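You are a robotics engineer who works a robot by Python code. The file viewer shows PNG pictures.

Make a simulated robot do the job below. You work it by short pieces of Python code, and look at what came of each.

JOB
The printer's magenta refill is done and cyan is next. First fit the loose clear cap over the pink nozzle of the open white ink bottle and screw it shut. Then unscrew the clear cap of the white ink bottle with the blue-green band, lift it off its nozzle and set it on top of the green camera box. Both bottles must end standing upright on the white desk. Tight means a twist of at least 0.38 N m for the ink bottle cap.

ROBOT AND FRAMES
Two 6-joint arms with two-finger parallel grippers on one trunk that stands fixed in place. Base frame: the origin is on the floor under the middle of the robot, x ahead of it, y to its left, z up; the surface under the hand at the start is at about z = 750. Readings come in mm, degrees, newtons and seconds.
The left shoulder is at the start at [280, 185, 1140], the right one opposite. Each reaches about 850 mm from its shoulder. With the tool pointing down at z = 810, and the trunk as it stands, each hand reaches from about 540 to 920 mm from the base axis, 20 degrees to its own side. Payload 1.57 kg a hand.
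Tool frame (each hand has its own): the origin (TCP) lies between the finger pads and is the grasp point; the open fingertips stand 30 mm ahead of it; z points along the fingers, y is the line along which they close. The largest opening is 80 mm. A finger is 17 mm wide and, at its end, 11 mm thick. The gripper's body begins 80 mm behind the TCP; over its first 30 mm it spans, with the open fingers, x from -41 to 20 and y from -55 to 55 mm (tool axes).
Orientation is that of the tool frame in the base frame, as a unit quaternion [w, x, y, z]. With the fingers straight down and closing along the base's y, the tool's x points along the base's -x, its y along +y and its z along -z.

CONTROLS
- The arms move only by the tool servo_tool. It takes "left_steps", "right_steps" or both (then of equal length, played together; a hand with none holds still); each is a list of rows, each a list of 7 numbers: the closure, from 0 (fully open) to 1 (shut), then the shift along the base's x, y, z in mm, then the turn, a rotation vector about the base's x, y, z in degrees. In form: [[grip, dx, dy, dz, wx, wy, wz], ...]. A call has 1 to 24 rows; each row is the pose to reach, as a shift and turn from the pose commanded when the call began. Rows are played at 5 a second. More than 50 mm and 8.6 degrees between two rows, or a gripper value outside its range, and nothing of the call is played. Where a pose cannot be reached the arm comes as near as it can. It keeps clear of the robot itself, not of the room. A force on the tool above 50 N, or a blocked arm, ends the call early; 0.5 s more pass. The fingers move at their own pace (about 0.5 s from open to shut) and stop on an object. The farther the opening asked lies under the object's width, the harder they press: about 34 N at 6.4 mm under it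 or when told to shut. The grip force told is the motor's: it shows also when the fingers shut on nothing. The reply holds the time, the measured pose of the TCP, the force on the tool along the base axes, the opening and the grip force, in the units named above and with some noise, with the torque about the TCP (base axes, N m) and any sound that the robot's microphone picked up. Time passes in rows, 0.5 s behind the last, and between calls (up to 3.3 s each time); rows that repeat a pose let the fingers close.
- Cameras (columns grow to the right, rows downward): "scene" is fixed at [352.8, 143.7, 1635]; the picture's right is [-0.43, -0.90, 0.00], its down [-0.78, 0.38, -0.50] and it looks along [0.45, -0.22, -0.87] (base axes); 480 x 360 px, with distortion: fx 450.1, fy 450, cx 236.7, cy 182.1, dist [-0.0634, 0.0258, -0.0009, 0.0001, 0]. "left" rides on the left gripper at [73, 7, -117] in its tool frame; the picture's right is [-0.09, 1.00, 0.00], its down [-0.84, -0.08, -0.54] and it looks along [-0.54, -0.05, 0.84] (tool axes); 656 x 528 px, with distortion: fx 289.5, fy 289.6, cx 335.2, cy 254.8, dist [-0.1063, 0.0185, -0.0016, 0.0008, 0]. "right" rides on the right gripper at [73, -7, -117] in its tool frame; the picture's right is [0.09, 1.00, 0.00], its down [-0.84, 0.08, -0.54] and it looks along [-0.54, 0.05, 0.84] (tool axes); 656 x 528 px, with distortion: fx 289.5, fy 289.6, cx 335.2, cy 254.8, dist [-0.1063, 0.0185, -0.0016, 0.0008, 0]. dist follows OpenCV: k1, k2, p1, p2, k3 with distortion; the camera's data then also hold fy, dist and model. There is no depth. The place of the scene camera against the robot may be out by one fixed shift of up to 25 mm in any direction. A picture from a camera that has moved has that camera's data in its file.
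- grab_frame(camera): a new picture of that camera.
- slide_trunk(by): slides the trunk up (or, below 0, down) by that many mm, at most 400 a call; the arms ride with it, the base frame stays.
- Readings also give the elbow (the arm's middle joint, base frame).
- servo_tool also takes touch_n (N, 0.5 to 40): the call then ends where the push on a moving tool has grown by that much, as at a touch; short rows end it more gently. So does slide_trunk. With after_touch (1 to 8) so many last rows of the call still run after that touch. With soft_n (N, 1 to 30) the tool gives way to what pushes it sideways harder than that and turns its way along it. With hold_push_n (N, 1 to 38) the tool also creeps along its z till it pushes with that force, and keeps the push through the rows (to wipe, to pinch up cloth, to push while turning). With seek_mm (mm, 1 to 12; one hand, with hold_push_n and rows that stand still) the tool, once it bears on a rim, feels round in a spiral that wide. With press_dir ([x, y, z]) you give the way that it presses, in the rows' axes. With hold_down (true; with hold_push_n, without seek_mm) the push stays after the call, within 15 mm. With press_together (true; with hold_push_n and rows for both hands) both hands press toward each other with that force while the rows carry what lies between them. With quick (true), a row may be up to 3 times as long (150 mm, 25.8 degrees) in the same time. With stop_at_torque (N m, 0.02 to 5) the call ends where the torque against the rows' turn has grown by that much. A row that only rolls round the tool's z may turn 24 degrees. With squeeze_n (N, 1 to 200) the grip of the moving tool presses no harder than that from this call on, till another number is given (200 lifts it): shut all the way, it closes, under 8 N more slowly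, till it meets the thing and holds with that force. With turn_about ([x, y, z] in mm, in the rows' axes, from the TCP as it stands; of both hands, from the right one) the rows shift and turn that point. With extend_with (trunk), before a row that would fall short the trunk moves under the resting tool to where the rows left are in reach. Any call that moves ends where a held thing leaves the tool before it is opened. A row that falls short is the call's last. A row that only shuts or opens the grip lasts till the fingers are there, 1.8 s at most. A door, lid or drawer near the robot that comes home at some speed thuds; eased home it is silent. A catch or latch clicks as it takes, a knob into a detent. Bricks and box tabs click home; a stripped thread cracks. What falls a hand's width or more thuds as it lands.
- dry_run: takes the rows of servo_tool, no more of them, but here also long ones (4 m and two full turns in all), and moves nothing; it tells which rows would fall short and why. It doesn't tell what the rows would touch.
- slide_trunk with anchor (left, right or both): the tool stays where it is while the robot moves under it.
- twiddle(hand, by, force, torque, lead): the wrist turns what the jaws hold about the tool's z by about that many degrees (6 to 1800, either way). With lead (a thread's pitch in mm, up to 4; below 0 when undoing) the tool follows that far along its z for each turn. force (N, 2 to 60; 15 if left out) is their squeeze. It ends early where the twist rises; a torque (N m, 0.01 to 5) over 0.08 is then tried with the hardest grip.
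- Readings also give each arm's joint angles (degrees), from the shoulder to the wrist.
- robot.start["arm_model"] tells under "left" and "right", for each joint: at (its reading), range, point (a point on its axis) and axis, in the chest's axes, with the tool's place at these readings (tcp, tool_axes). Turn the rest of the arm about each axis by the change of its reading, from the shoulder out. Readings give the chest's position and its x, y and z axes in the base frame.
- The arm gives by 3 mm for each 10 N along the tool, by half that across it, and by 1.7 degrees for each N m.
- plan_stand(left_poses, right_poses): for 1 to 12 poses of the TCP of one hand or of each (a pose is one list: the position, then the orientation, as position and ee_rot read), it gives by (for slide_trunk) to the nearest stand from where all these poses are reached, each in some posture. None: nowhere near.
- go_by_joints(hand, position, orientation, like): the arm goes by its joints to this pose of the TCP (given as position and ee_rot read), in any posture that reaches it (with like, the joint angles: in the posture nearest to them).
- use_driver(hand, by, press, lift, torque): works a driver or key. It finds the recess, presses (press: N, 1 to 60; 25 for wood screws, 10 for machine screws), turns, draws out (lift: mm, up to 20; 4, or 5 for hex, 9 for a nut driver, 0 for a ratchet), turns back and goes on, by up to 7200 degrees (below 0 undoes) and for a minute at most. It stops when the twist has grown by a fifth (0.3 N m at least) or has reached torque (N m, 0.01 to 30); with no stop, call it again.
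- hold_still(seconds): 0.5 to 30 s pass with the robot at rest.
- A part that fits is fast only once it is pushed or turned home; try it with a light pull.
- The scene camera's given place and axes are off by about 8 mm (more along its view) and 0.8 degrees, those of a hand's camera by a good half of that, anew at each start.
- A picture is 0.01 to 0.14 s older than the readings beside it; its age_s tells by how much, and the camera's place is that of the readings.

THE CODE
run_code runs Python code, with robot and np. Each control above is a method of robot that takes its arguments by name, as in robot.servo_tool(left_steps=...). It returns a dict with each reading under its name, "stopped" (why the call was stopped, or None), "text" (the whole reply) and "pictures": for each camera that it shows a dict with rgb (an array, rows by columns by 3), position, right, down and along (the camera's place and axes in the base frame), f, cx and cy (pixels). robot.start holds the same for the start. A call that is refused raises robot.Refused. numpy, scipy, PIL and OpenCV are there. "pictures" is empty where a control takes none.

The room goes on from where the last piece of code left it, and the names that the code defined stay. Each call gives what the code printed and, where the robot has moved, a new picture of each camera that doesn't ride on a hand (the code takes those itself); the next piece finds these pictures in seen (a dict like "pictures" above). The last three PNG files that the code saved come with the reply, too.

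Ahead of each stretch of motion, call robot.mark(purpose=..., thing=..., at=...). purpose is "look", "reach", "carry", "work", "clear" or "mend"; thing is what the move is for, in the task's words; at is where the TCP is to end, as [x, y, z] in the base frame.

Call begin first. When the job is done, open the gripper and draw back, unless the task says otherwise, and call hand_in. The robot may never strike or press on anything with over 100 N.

Request:
begin()

```text
The code runs in /workdir/runs/start0.
time: 0.0
left_position: [547.7, 283.7, 1103.7]
left_ee_rot: [0.0, 0.0, 1.0, -0.001]
left_wrist_force: [-0.8, 0.4, -0.2]
left_moment: [0.01, 0.02, 0.04]
left_finger_gap: 80.1
left_grasp_force: 0.1
left_joint angles: [20.5, -1.3, 0.0, 127.1, 0.0, 54.2, -20.5]
left_elbow: [305.4, 194.2, 1471.6]
right_position: [569.8, -180.1, 1104.4]
right_ee_rot: [0.001, 0.0, 1.0, 0.0]
right_wrist_force: [0.5, -0.3, 0.2]
right_moment: [0.01, -0.06, -0.03]
right_finger_gap: 80.0
right_grasp_force: 0.0
right_joint angles: [-1.0, -0.5, 0.0, 126.0, 0.0, 54.5, 0.9]
right_elbow: [312.7, -184.7, 1468.4]
trunk travel left (down, up): [-735.0, 255.0]
chest position: [281.2, 0.0, 1138.2]
chest axes: [[1.0, 0.0, -0.0001], [0.0, 1.0, 0.0], [0.0001, 0.0, 1.0]]
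at 0 s; pictures: scene
```

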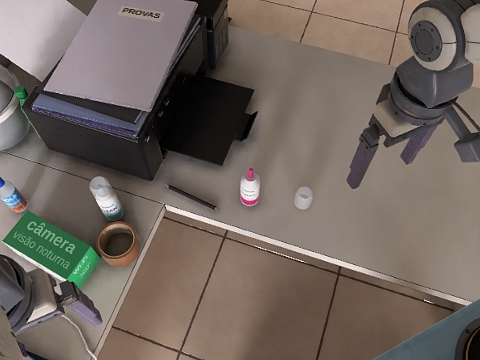

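```python
import numpy as np, cv2
from PIL import Image
print(robot.start.keys())
print(robot.start['arm_model'])
P={}
for c in ['scene','left','right']:
    r=robot.grab_frame(camera=c)
    P[c]=r['pictures'][c]
    print({k:v for k,v in P[c].items() if k!='rgb'})
def sv(name,pic,box=None,s=2):
    im=Image.fromarray(pic['rgb'] if isinstance(pic,dict) else pic)
    if box: im=im.crop(box)
    im=im.resize((int(im.width*s),int(im.height*s)),Image.BICUBIC); im.save(name)
sv('s.png',P['scene'],s=3); sv('l.png',P['left'],s=2); sv('r.png',P['right'],s=2)
```

```text
dict_keys(['stopped', 'text', 'time', 'left_position', 'left_ee_rot', 'left_wrist_force', 'left_moment', 'left_finger_gap', 'left_grasp_force', 'left_joint angles', 'left_elbow', 'right_position', 'right_ee_rot', 'right_wrist_force', 'right_moment', 'right_finger_gap', 'right_grasp_force', 'right_joint angles', 'right_elbow', 'trunk travel left (down, up)', 'chest position', 'chest axes', 'pictures', 'arm_model'])
{'left': {'at': [20.51, -1.32, 0.0, 127.09, -0.01, 54.24, -20.51], 'range': [[-112.0, 112.0], [-18.0, 155.0], [0.0, 0.0], [2.0, 147.0], [-164.0, 164.0], [-115.0, 115.0], [-172.0, 172.0]], 'point': [[-0.1, 185.0, -99.9], [-0.1, 185.0, 0.1], [-2.2, 184.2, 98.7], [26.0, 194.8, 329.5], [116.3, 228.5, 303.8], [266.9, 284.9, 188.0], [266.9, 284.9, 118.0]], 'axis': [[-0.0001, 0.0, 1.0], [-0.3504, 0.9366, 0.0], [0.0, 0.0, 0.0], [-0.3504, 0.9366, 0.0], [-0.76, -0.2843, 0.5844], [-0.3503, 0.9366, 0.0001], [0.0, -0.0001, 1.0]], 'slides': [False, False, False, False, False, False, False], 'tcp': [266.9, 284.9, -37.0], 'tool_axes': [[-1.0, 0.0, 0.0], [0.0, 1.0, 0.0001], [0.0, 0.0001, -1.0]]}, 'right': {'at': [-0.96, -0.53, 0.0, 126.01, 0.0, 54.52, 0.94], 'range': [[-112.0, 112.0], [-18.0, 155.0], [0.0, 0.0], [2.0,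 147.0], [-164.0, 164.0], [-115.0, 115.0], [-172.0, 172.0]], 'point': [[-0.1, -185.0, -99.9], [-0.1, -185.0, 0.1], [-1.0, -185.0, 98.7], [32.3, -184.5, 329.0], [128.9, -182.9, 303.8], [290.2, -180.2, 188.8], [290.2, -180.2, 118.8]], 'axis': [[0.0001, 0.0, -1.0], [-0.0167, 0.9999, 0.0], [0.0, 0.0, 0.0], [-0.0167, 0.9999, 0.0], [0.8142, 0.0136, -0.5804], [-0.0167, 0.9999, 0.0], [0.0001, 0.0, -1.0]], 'slides': [False, False, False, False, False, False, False], 'tcp': [290.2, -180.2, -36.2], 'tool_axes': [[-1.0, -0.0003, -0.0001], [-0.0003, 1.0, 0.0], [0.0001, 0.0, -1.0]]}}
{'position': array([ 352.8,  143.7, 1635. ]), 'right': array([-0.4334, -0.9012,  0.    ]), 'down': array([-0.7817,  0.3759, -0.4977]), 'along': array([ 0.4485, -0.2157, -0.8674]), 'f': 450.1, 'cx': 236.7, 'cy': 182.1, 'fy': 450.0, 'dist': array([-0.0634,  0.0258, -0.0009,  0.0001,  0.    ]), 'model': 'radial', 'age_s': 0.095}
{'position': array([ 475.1,  292. , 1220. ]), 'right': array([ 9.190e-02,  9.957e-01, -8.000e-04]), 'down': array([ 0.8372, -0.0768,  0.5416]), 'along': array([ 0.5392, -0.0504, -0.8407]), 'f': 289.5, 'cx': 335.2, 'cy': 254.8, 'fy': 289.6, 'dist': array([-0.1063,  0.0185, -0.0016,  0.0008,  0.    ]), 'model': 'radial', 'age_s': 0.086}
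{'position': array([ 497.9, -186.5, 1220.4]), 'right': array([-0.0932,  0.9956,  0.0011]), 'down': array([0.8361, 0.0776, 0.543 ]), 'along': array([ 0.5405,  0.0514, -0.8397]), 'f': 289.5, 'cx': 335.2, 'cy': 254.8, 'fy': 289.6, 'dist': array([-0.1063,  0.0185, -0.0016,  0.0008,  0.    ]), 'model': 'radial', 'age_s': 0.085}
at 0 s; pictures: s.png, l.png, r.png
```

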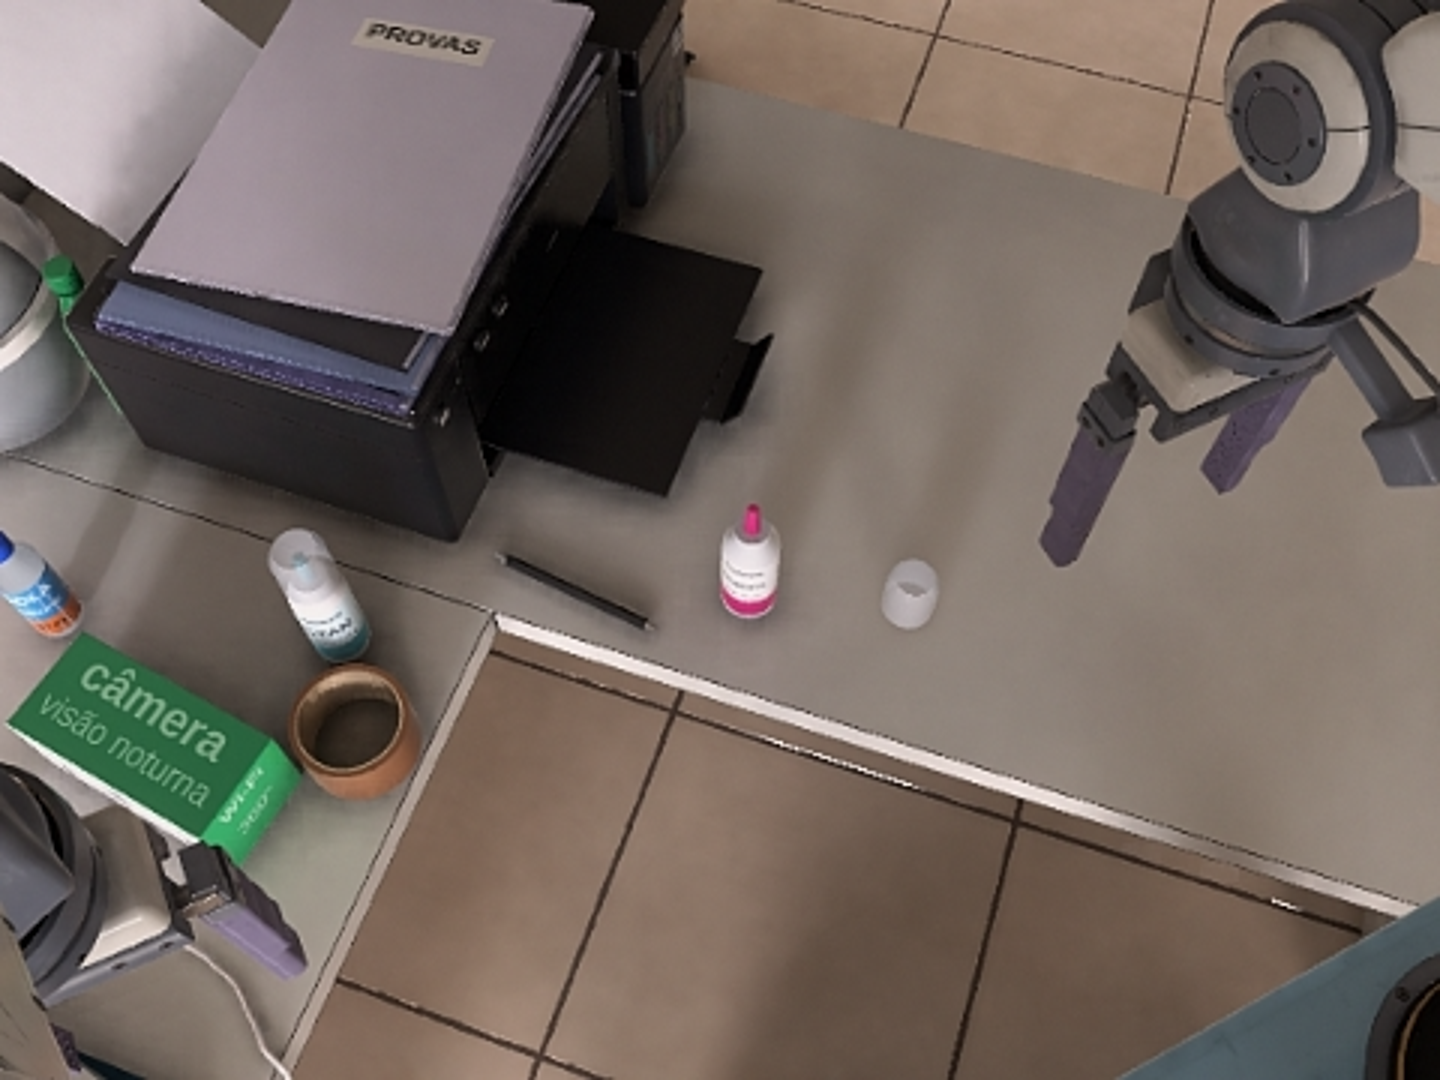

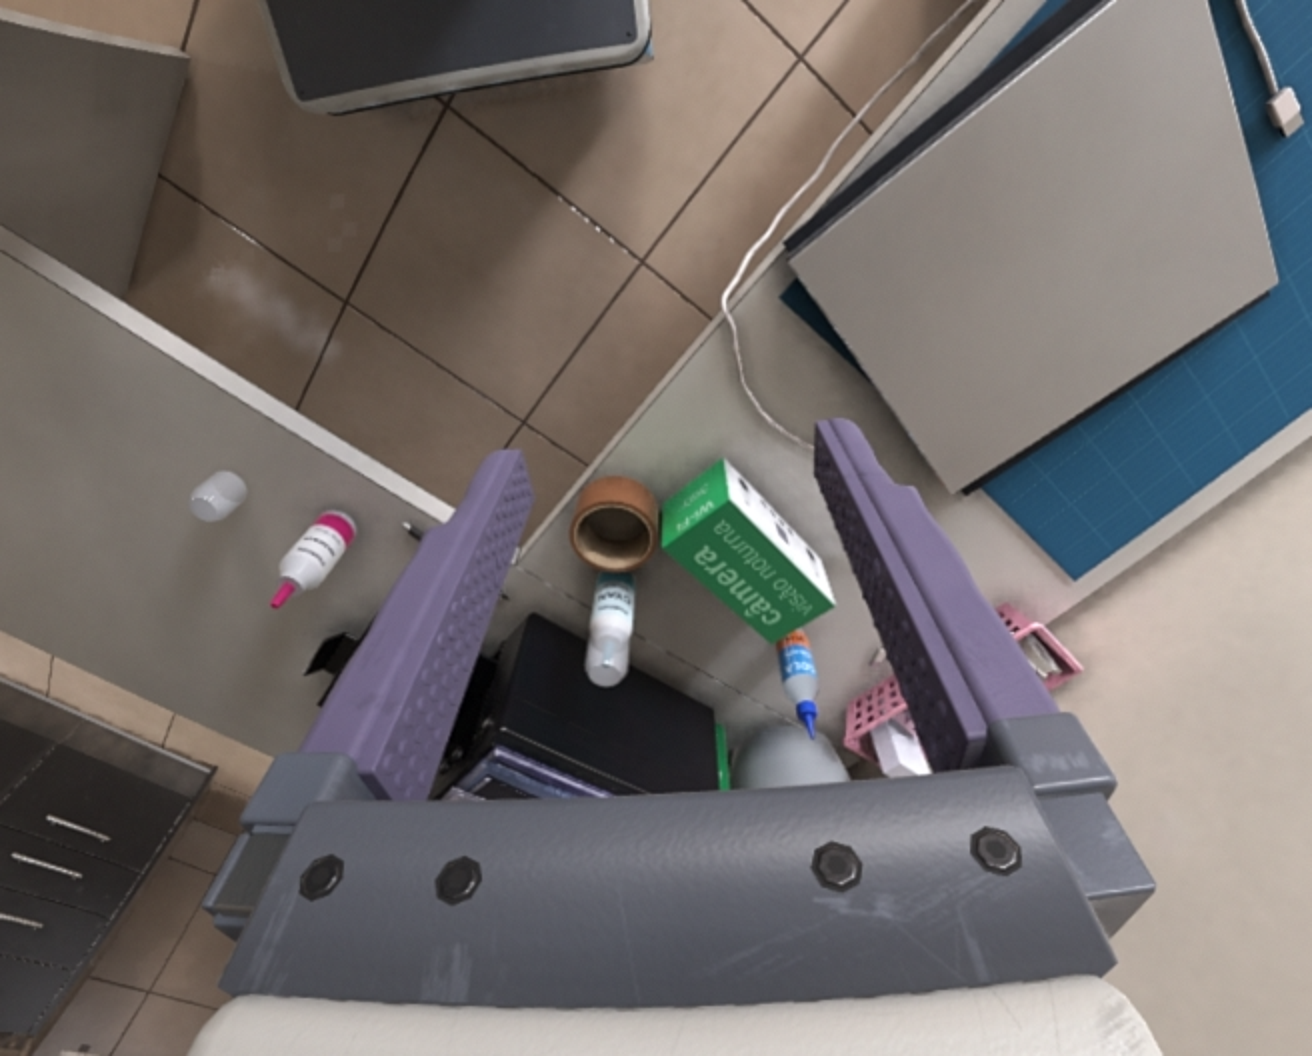

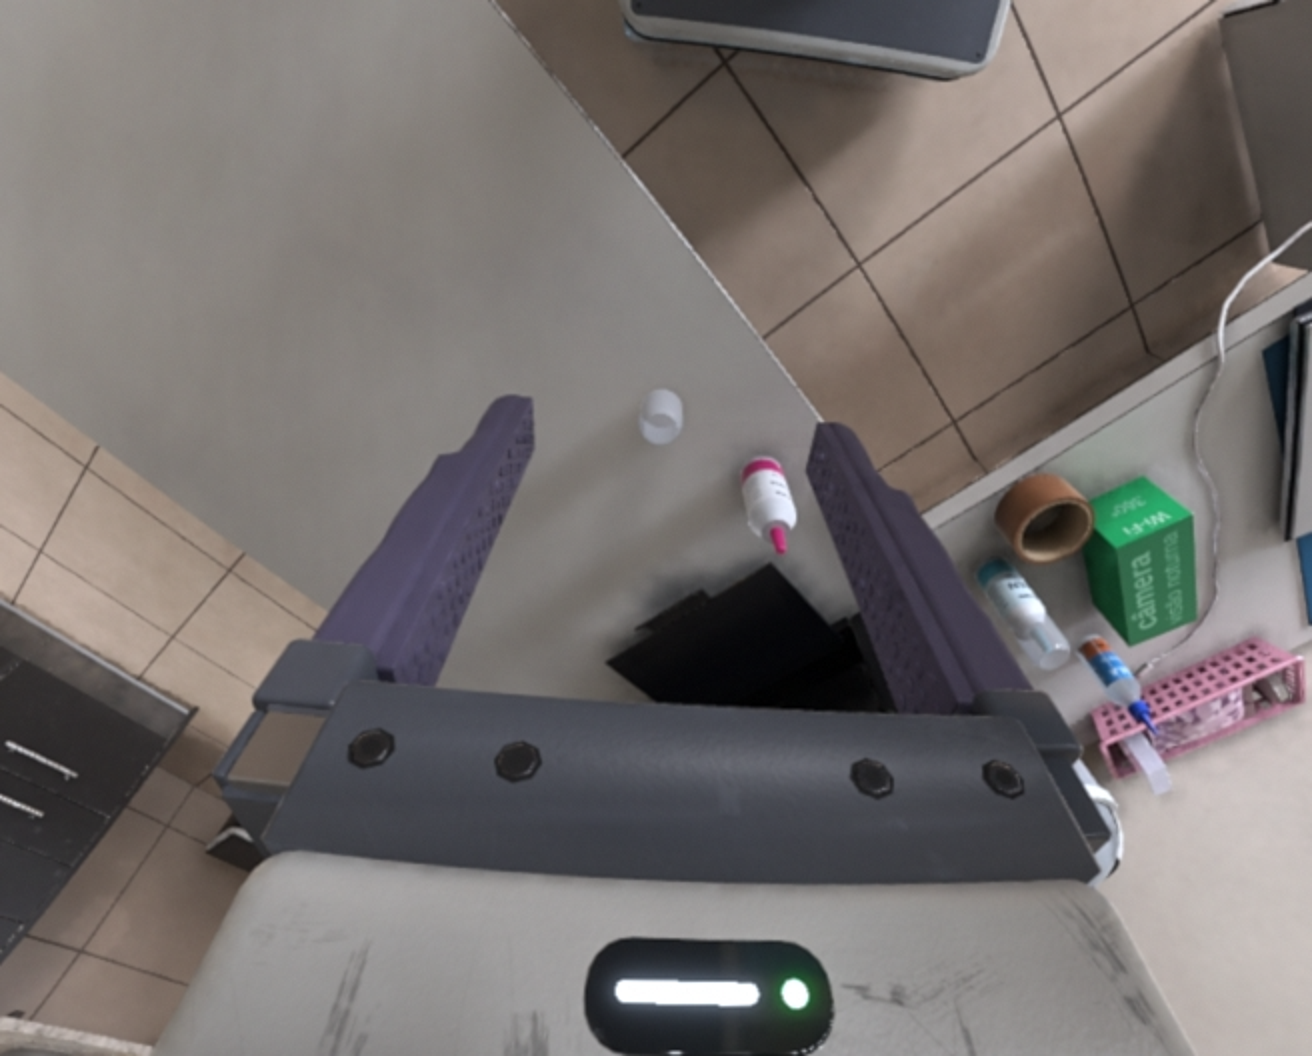

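```python
from PIL import ImageDraw
from scipy.spatial.transform import Rotation as Rot
def Kof(p): return np.array([[p['f'],0,p['cx']],[0,p['fy'],p['cy']],[0,0,1.]])
def ray(p,u,v):
    n=cv2.undistortPointsIter(np.array([[[u,v]]],float),Kof(p),np.array(p['dist'],float),None,None,(3,100,1e-9))[0,0]
    d=n[0]*np.array(p['right'])+n[1]*np.array(p['down'])+np.array(p['along'])
    return np.array(p['position'],float),d/np.linalg.norm(d)
def proj(p,X):
    X=np.atleast_2d(np.array(X,float))-p['position']
    Xc=np.stack([X@p['right'],X@p['down'],X@p['along']],1)
    return cv2.projectPoints(Xc,np.zeros(3),np.zeros(3),Kof(p),np.array(p['dist'],float))[0][:,0]
def onz(p,u,v,z):
    o,d=ray(p,u,v); return o+d*(z-o[2])/d[2]
def tri(*obs):
    A=np.zeros((3,3));b=np.zeros(3);R=[]
    for p,u,v in obs:
        o,d=ray(p,u,v);M=np.eye(3)-np.outer(d,d);A+=M;b+=M@o;R.append((o,M))
    X=np.linalg.solve(A,b)
    return X.round(1),[round(float(np.linalg.norm(M@(X-o))),1) for o,M in R]
def crop(pic,box,s=8,step=10,pts=None):
    im=Image.fromarray(pic['rgb']).crop(box)
    im=im.resize((im.width*s,im.height*s),Image.BICUBIC);d=ImageDraw.Draw(im)
    for u in range((box[0]//step+1)*step,box[2],step):
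        x=(u-box[0]+.5)*s;d.line([x,0,x,8],fill='yellow');d.text((x+2,8),str(u),fill='yellow')
        for v in range((box[1]//step+1)*step,box[3],step):
            y=(v-box[1]+.5)*s;d.point([x,y],fill='yellow')
    for v in range((box[1]//step+1)*step,box[3],step):
        y=(v-box[1]+.5)*s;d.line([0,y,8,y],fill='yellow');d.text((10,y-4),str(v),fill='yellow')
    if pts is not None:
        for u,v in pts:
            x=(u-box[0]+.5)*s;y=(v-box[1]+.5)*s;d.ellipse([x-1,y-1,x+1,y+1],fill='red')
    return im
def side(name,*ims):
    W=sum(i.width for i in ims);H=max(i.height for i in ims);o=Image.new('RGB',(W,H));x=0
    for i in ims:o.paste(i,(x,0));x+=i.width
    o.save(name)
def avg(c,n=6):
    ps=[robot.grab_frame(camera=c)['pictures'][c] for _ in range(n)]
    q=dict(ps[0]);q['rgb']=np.mean([p['rgb'] for p in ps],0).round().astype(np.uint8)
    for k in['position','right','down','along']: q[k]=np.mean([p[k] for p in ps],0)
    return q
P0={c:avg(c) for c in P}
side('a.png',crop(P0['scene'],(225,155,325,220),8),crop(P0['scene'],(70,165,150,275),8))
side('b.png',crop(P0['left'],(85,225,190,315),8),crop(P0['left'],(275,230,345,350),8))
side('c.png',crop(P0['right'],(310,185,410,285),8),crop(P0['right'],(480,230,560,345),8))
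```

```text
at 0 s; pictures: a.png, b.png, c.png
```

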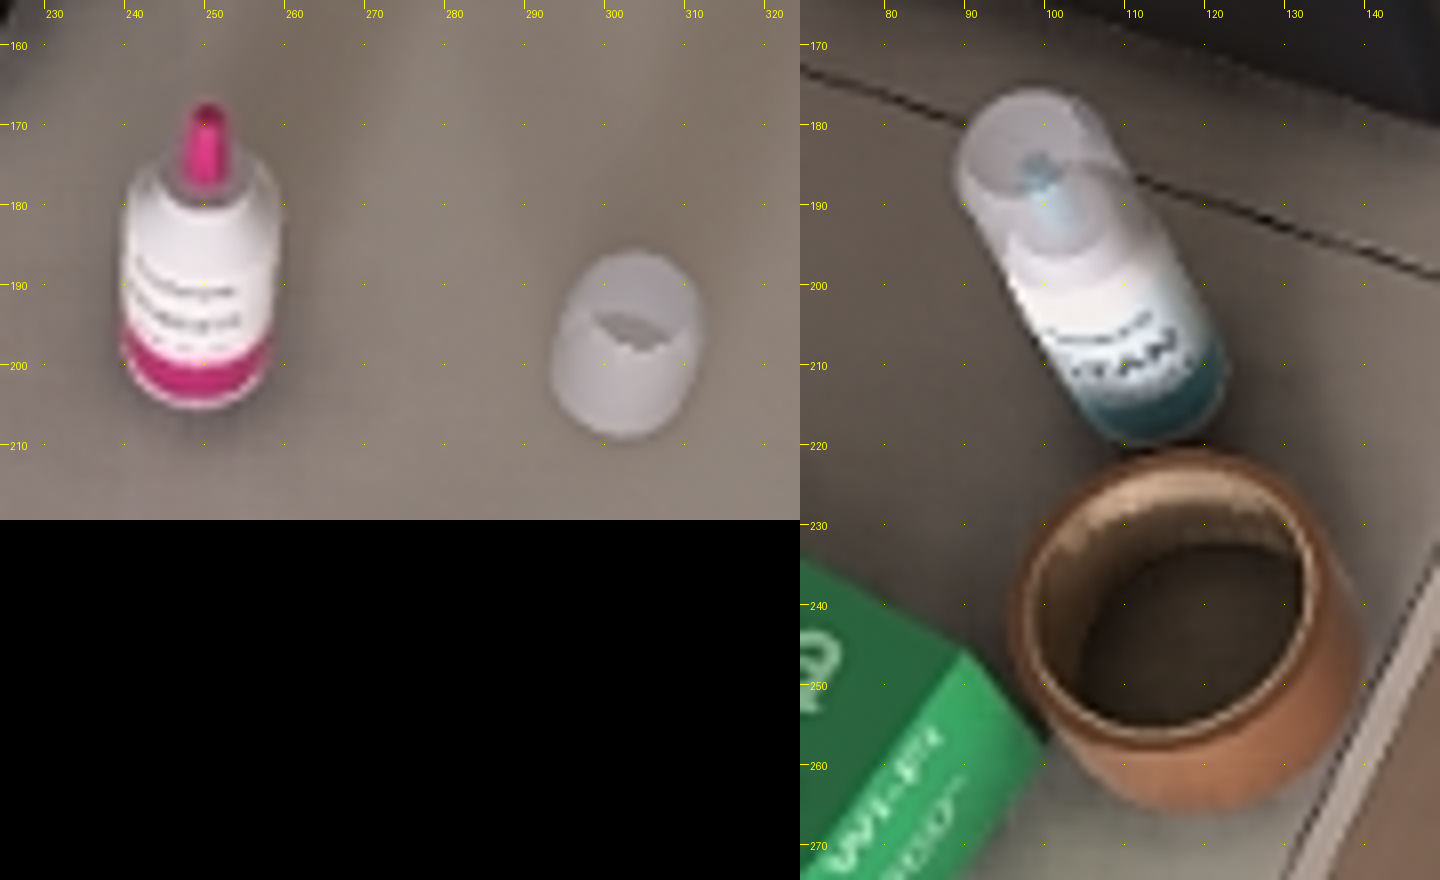

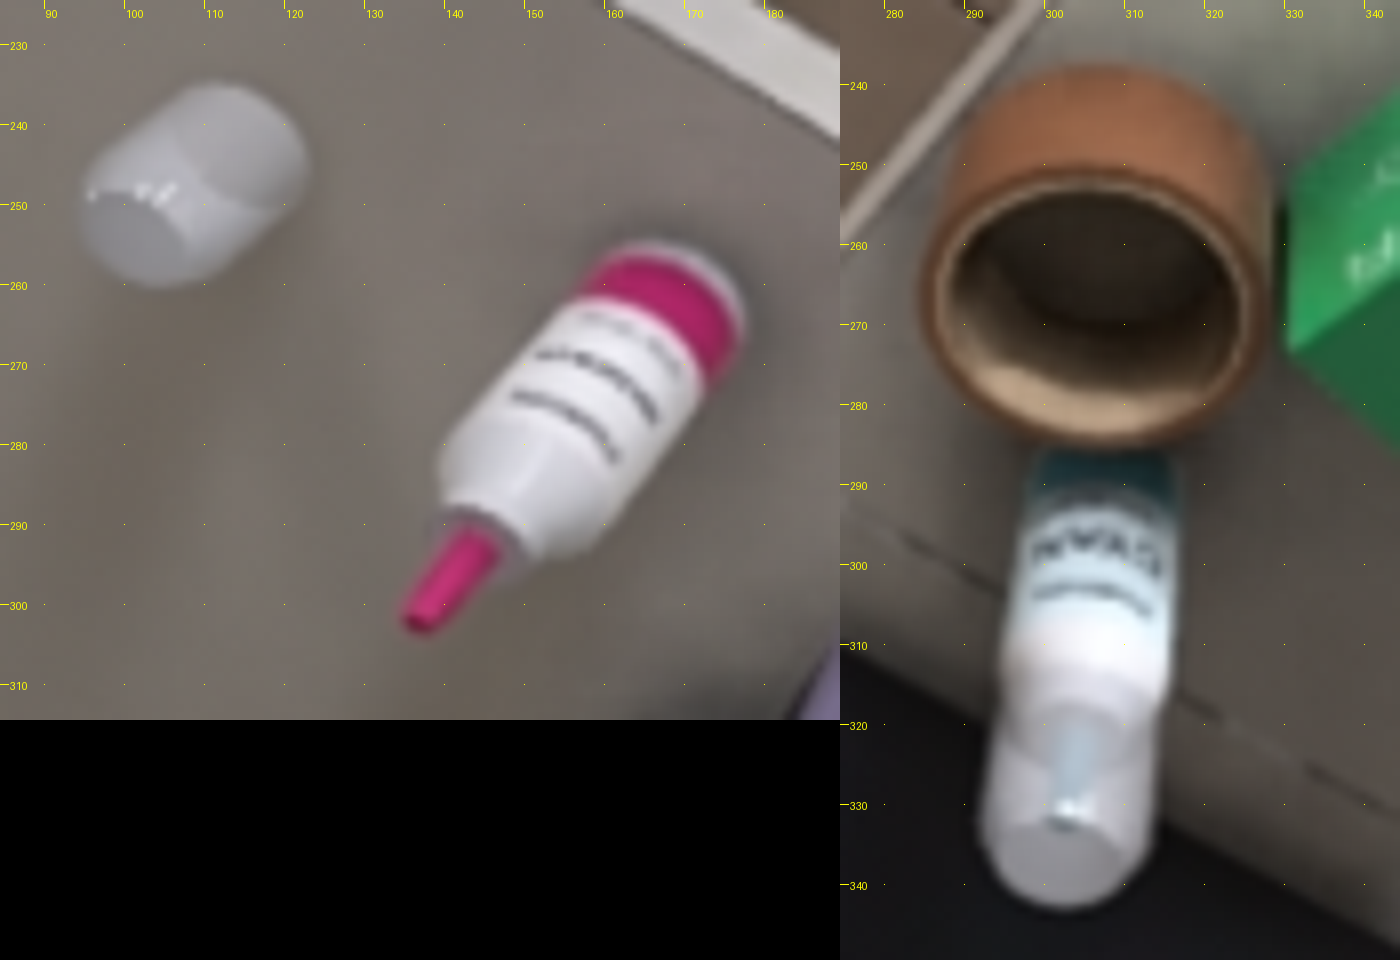

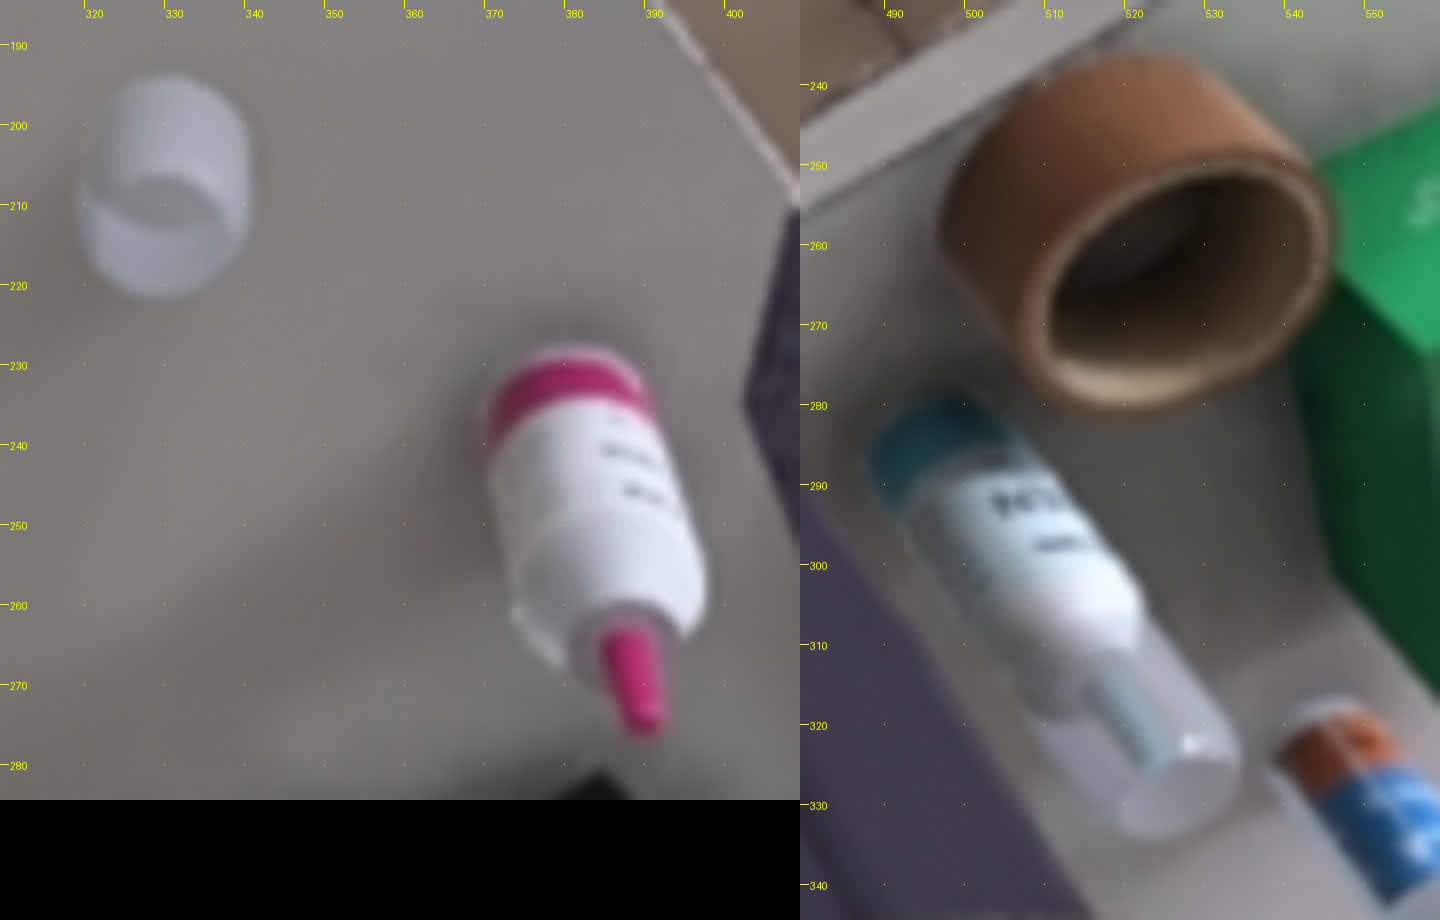

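```python
S,L,R=P0['scene'],P0['left'],P0['right']
print('mag tip',tri((S,250.5,168.7),(L,136.7,302.3),(R,390.3,275.3)),tri((L,136.7,302.3),(R,390.3,275.3)))
print('mag nozzle base',tri((S,250.2,175.7),(L,144.3,292.5),(R,387.5,265.5)),tri((L,144.3,292.5),(R,387.5,265.5)))
print('mag base',tri((S,249,197.5),(L,167,264),(R,380.5,237)),tri((L,167,264),(R,380.5,237)))
print('cap top',tri((S,304.3,192),(L,102.3,253.5),(R,329.3,214)),tri((L,102.3,253.5),(R,329.3,214)))
print('cap base',tri((S,302.3,201.3),(L,113.5,242.5),(R,330.3,203.6)),tri((L,113.5,242.5),(R,330.3,203.6)))
print('cy top',tri((S,97.3,182.3),(L,302.3,337.3),(R,526.5,328.7)),tri((L,302.3,337.3),(R,526.5,328.7)))
print('cy tip',tri((S,99.2,185),(L,303,332),(R,524,324.5)))
print('cy base',tri((S,113.3,212),(R,497,287)))
print('tape top',tri((S,115.5,239.5),(L,306,267.5),(R,526.5,265)))
for n,a,b,c in [('b1',(90,246),(330.5,273.5),(557.5,273)),('b2',(67,279.5),(364,248),(596.5,258)),('b3',(3,240.3),(417.5,302.5),(598,309)),('b4',(27.5,210.5),(386,321),(564.5,322.5))]:
    print(n,tri((S,*a),(L,*b),(R,*c)))
print('desk corner',tri((S,165,204.5),(L,258,282),(R,463,264)))
for n,u,v in [('pen1',166,185),('pen2',217,209),('desk1',165,205),('desk2',470,303),('desk3',93,358),('printer corner',152,180),('printer c2',49,148),('glue',19,205)]:
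    print(n,onz(S,u,v,750).round())
print('tray',tri((S,222,165),(R,385,281)),tri((S,254,89.5),(R,303.5,331)))
print('printer top corner',tri((S,141,141),(L,246,366)))
print('glue tip',tri((L,406,368),(R,578,368)))
```

```text
mag tip (array([761.6, -79.6, 869. ]), [5.6, 4.6, 7.2]) (array([760.4, -76.5, 868.1]), [5.2, 5.2])
mag nozzle base (array([761.2, -79.7, 843. ]), [5.1, 4.7, 6.9]) (array([760.2, -77. , 842.1]), [5.2, 5.2])
mag base (array([758.9, -79. , 754.6]), [3.8, 5.6, 7.1]) (array([758.2, -77.1, 753.9]), [6.0, 6.0])
cap top (array([ 705.1, -180.4,  786.8]), [6.6, 5.7, 6.7]) (array([ 704.7, -176.6,  785.9]), [5.1, 5.1])
cap base (array([ 701.9, -179.2,  750.6]), [6.2, 5.8, 6.6]) (array([ 701.6, -175.7,  749.8]), [5.2, 5.2])
cy top (array([857.5, 199.9, 876.1]), [4.5, 3.3, 7.4]) (array([853.7, 198.9, 876.6]), [5.1, 5.1])
cy tip (array([856.7, 199.9, 865.5]), [4.7, 2.4, 7.0])
cy base (array([856.8, 201.2, 748.2]), [3.3, 3.3])
tape top (array([774. , 211.7, 785.3]), [3.7, 2.7, 5.4])
b1 (array([768.4, 258.3, 815. ]), [3.5, 4.0, 5.9])
b2 (array([723.7, 317.8, 816. ]), [2.4, 2.4, 1.7])
b3 (array([855.7, 414.9, 811.4]), [3.9, 3.1, 6.0])
b4 (array([899.6, 355.3, 811.1]), [4.4, 2.8, 6.6])
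desk corner (array([813.1,  98.5, 758.5]), [11.0, 8.8, 16.6])
pen1 [873.  71. 750.]
pen2 [768.  -8. 750.]
desk1 [826.  91. 750.]
desk2 [ 357. -376.  750.]
desk3 [584. 331. 750.]
printer corner [899.  95. 750.]
printer c2 [1090.  288.  750.]
glue [968. 387. 750.]
tray (array([845. , -57.2, 774.1]), [6.6, 6.6]) (array([1009. , -217. ,  773.5]), [11.1, 11.1])
printer top corner (array([897. ,  92.6, 905.4]), [0.5, 0.5])
glue tip (array([963.1, 383.5, 878.2]), [2.2, 2.2])
at 0 s; pictures: none, as the robot has not moved
```

```python
def q2R(q): return Rot.from_quat([q[1],q[2],q[3],q[0]])
def R2q(R): x,y,z,w=R.as_quat(); return [w,x,y,z]
DOWN=q2R([0,0,1,0])
def ori(yaw,tilt=90):
    # tool points along azimuth yaw, tilt degrees below horizontal; camera underneath/behind
    return Rot.from_euler('z',yaw,degrees=True)*Rot.from_euler('y',-(90-tilt),degrees=True)*DOWN
def state(n=1):
    rs=[robot.grab_frame(camera='scene') for _ in range(n)]
    return rs
r=robot.grab_frame(camera='right'); print(r.keys()); print(r['text'])
print(ori(-45,20).as_matrix().round(2))
print(robot.plan_stand(left_poses=[[760,-80,792]+R2q(ori(-45,20)),[857,200,870]+R2q(ori(0)),[857,200,940]+R2q(ori(0)),[812,337,850]+R2q(ori(0))],right_poses=[[703,-179,785]+R2q(ori(100)),[760,-80,870]+R2q(ori(170)),[857,200,797]+R2q(ori(52,25))])['text'])
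side('a.png',crop(R,(150,185,290,365),5),crop(R,(390,195,550,375),5))
side('b.png',crop(L,(140,215,280,410),5),crop(L,(395,200,555,395),5))
print('folder corner',tri((S,136,137),(L,242,374)),onz(S,151,111,945),onz(S,44,90,945),onz(S,32,109,915),onz(S,136,137,915))
```

```text
dict_keys(['stopped', 'text', 'taken', 'pictures'])
taken
[[-0.24  0.71  0.66]
 [ 0.24  0.71 -0.66]
 [-0.94  0.   -0.34]]
by: -100.0
folder corner (array([886.6,  97.8, 932.4]), [3.1, 3.1]) [926.16634309  53.50311273 945.        ] [1073.61028085  231.59374749  945.        ] [1064.83622745  270.15765566  915.        ] [902.82210605  98.66042695 915.        ]
at 0 s; pictures: scene, a.png, b.png
```

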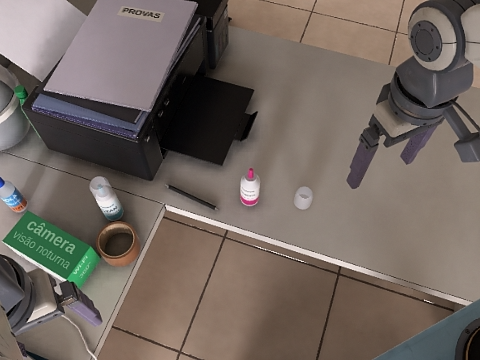

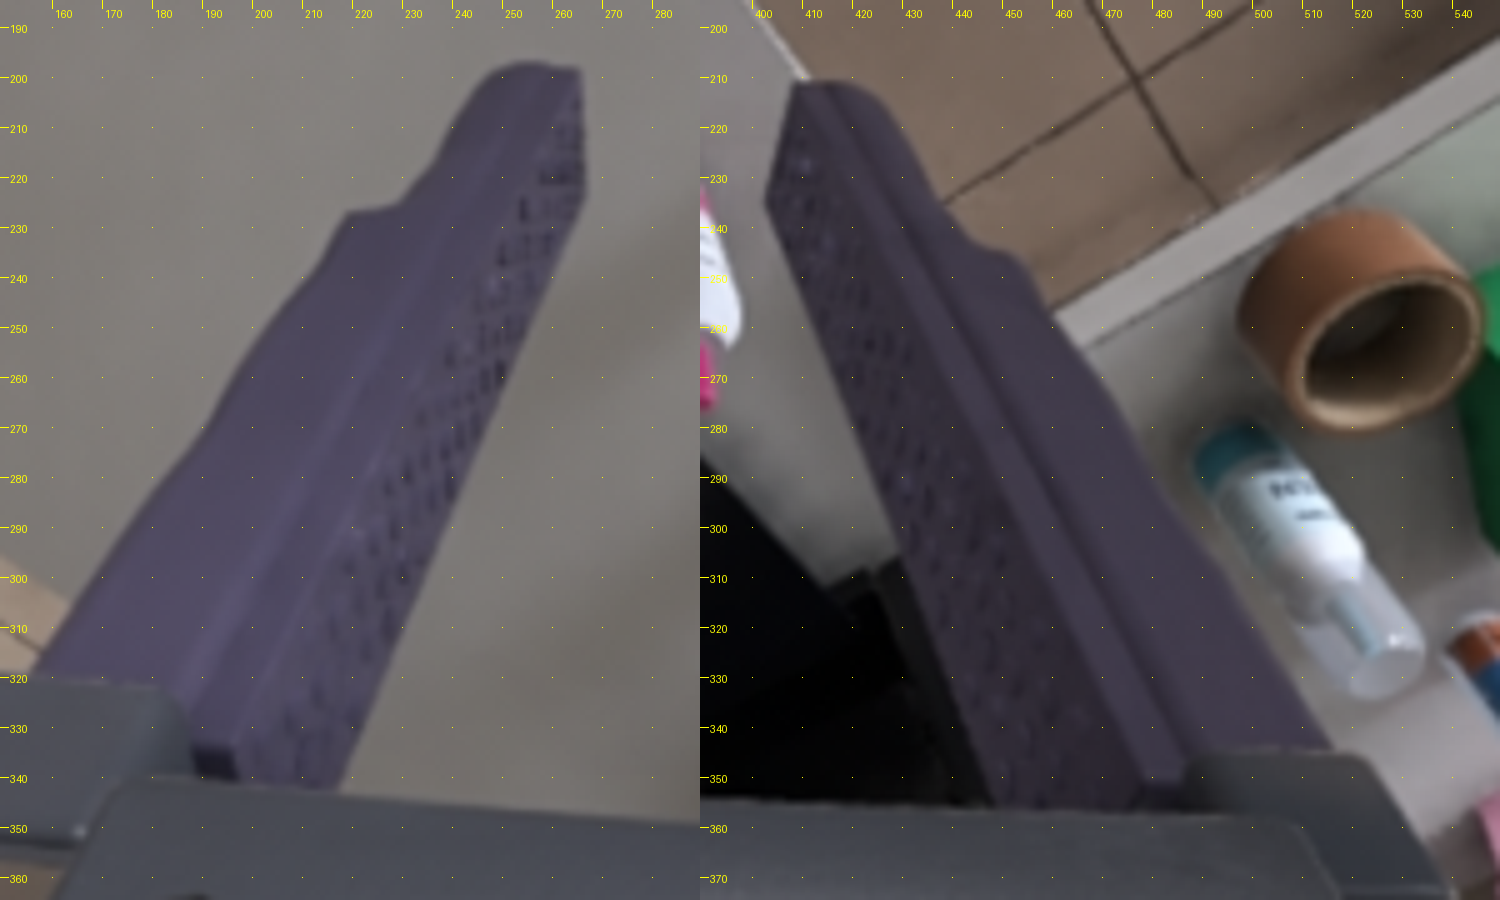

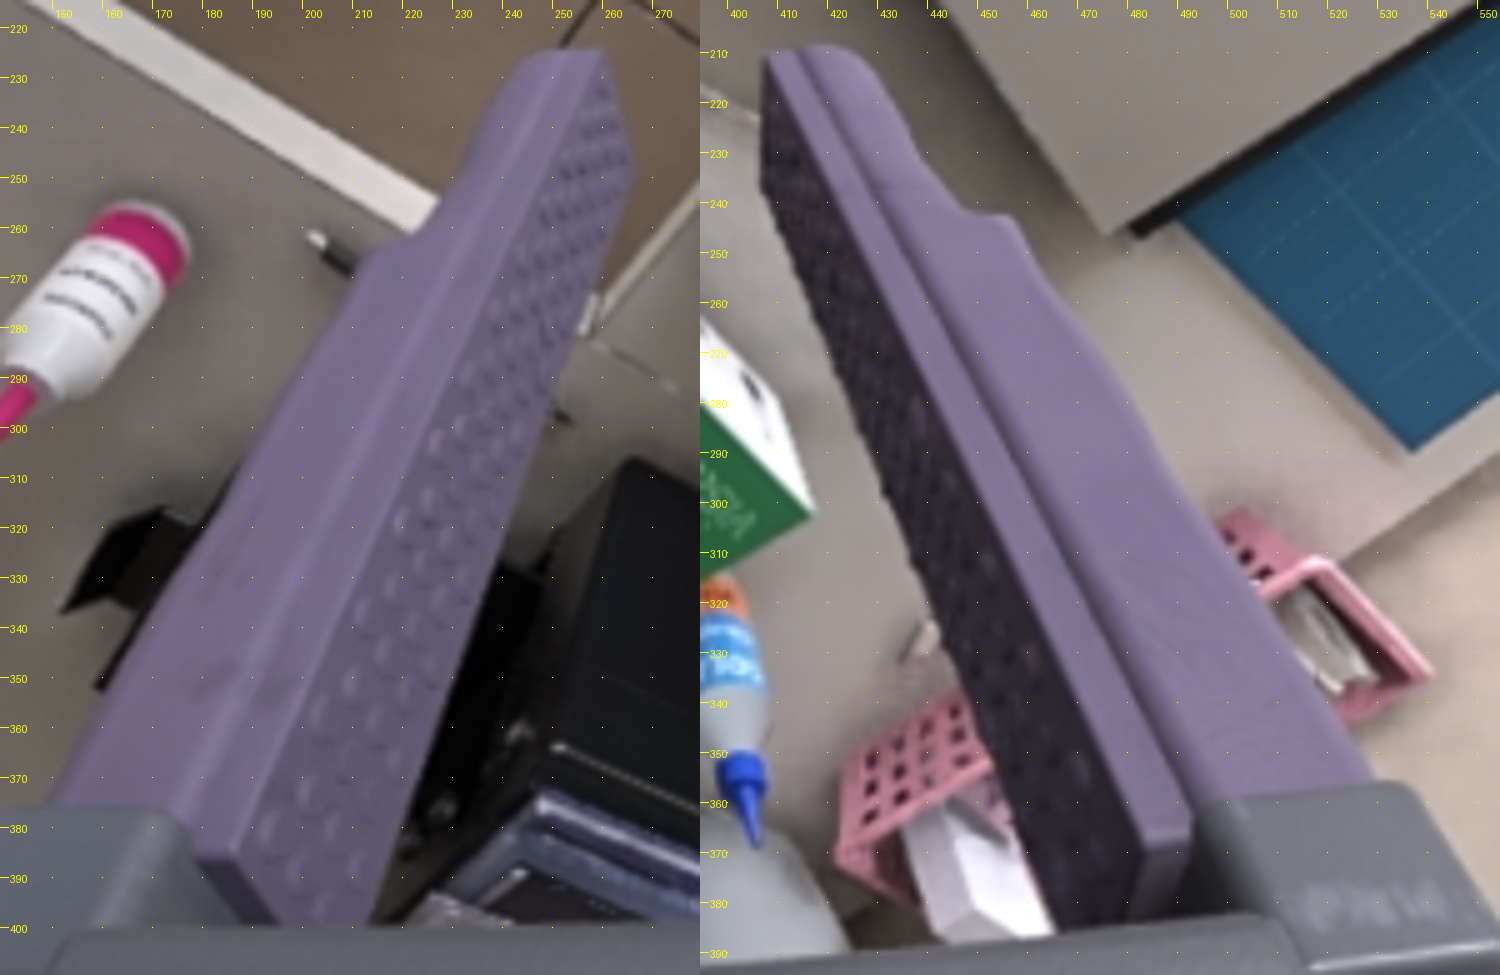

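```python
from scipy.optimize import least_squares
st=robot.start
CT={}
for h in['left','right']:
    Rt=q2R(st[h+'_ee_rot']).as_matrix();p=P0[h]
    Rc=np.stack([p['right'],p['down'],p['along']],1)
    CT[h]=(Rt.T@(p['position']-np.array(st[h+'_position'])),Rt.T@Rc)
    print(h,CT[h][0].round(2),CT[h][1].T.round(4))
def blob(p,u,v,rad=15):
    g=cv2.cvtColor(p['rgb'],cv2.COLOR_RGB2GRAY).astype(float)
    u0,v0=int(u)-rad,int(v)-rad
    w=cv2.resize(g[v0:v0+2*rad+1,u0:u0+2*rad+1],None,fx=6,fy=6,interpolation=cv2.INTER_CUBIC)
    bg=np.median(np.r_[w[0],w[-1],w[:,0],w[:,-1]])
    m=(w<0.62*bg).astype(np.uint8)
    h=cv2.convexHull(cv2.findNonZero(m));M=cv2.moments(h)
    return (round(u0+(M['m10']/M['m00']+.5)/6-.5,1),round(v0+(M['m01']/M['m00']+.5)/6-.5,1))
scR=[blob(R,*a) for a in[(185.5,373.5),(258.5,380),(435.5,388.5),(501,389)]]
scL=[blob(L,*a) for a in[(160,438),(228.5,439.5),(418,432.5),(497.5,425)]]
print(scR,scL)
side('a.png',crop(S,(0,195,110,295),7),crop(L,(325,222,425,328),7))
side('b.png',crop(R,(535,232,610,330),7),crop(R,(295,270,395,345),7))
side('c.png',crop(S,(140,75,265,215),6),crop(L,(145,250,275,370),6))
```

```text
left [  72.6     8.07 -116.32] [[-0.0919  0.9957 -0.0012]
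 [-0.8372 -0.0779 -0.5414]
 [-0.5392 -0.0487  0.8408]]
right [  71.67   -6.4  -116.14] [[ 0.0932  0.9956 -0.0013]
 [-0.8372  0.0776 -0.5413]
 [-0.5388  0.0514  0.8408]]
[(185.3, 374.4), (258.5, 380.8), (435.6, 389.2), (500.9, 390.1)] [(160.3, 438.5), (228.8, 440.0), (417.9, 433.2), (497.5, 425.4)]
at 0 s; pictures: a.png, b.png, c.png
```

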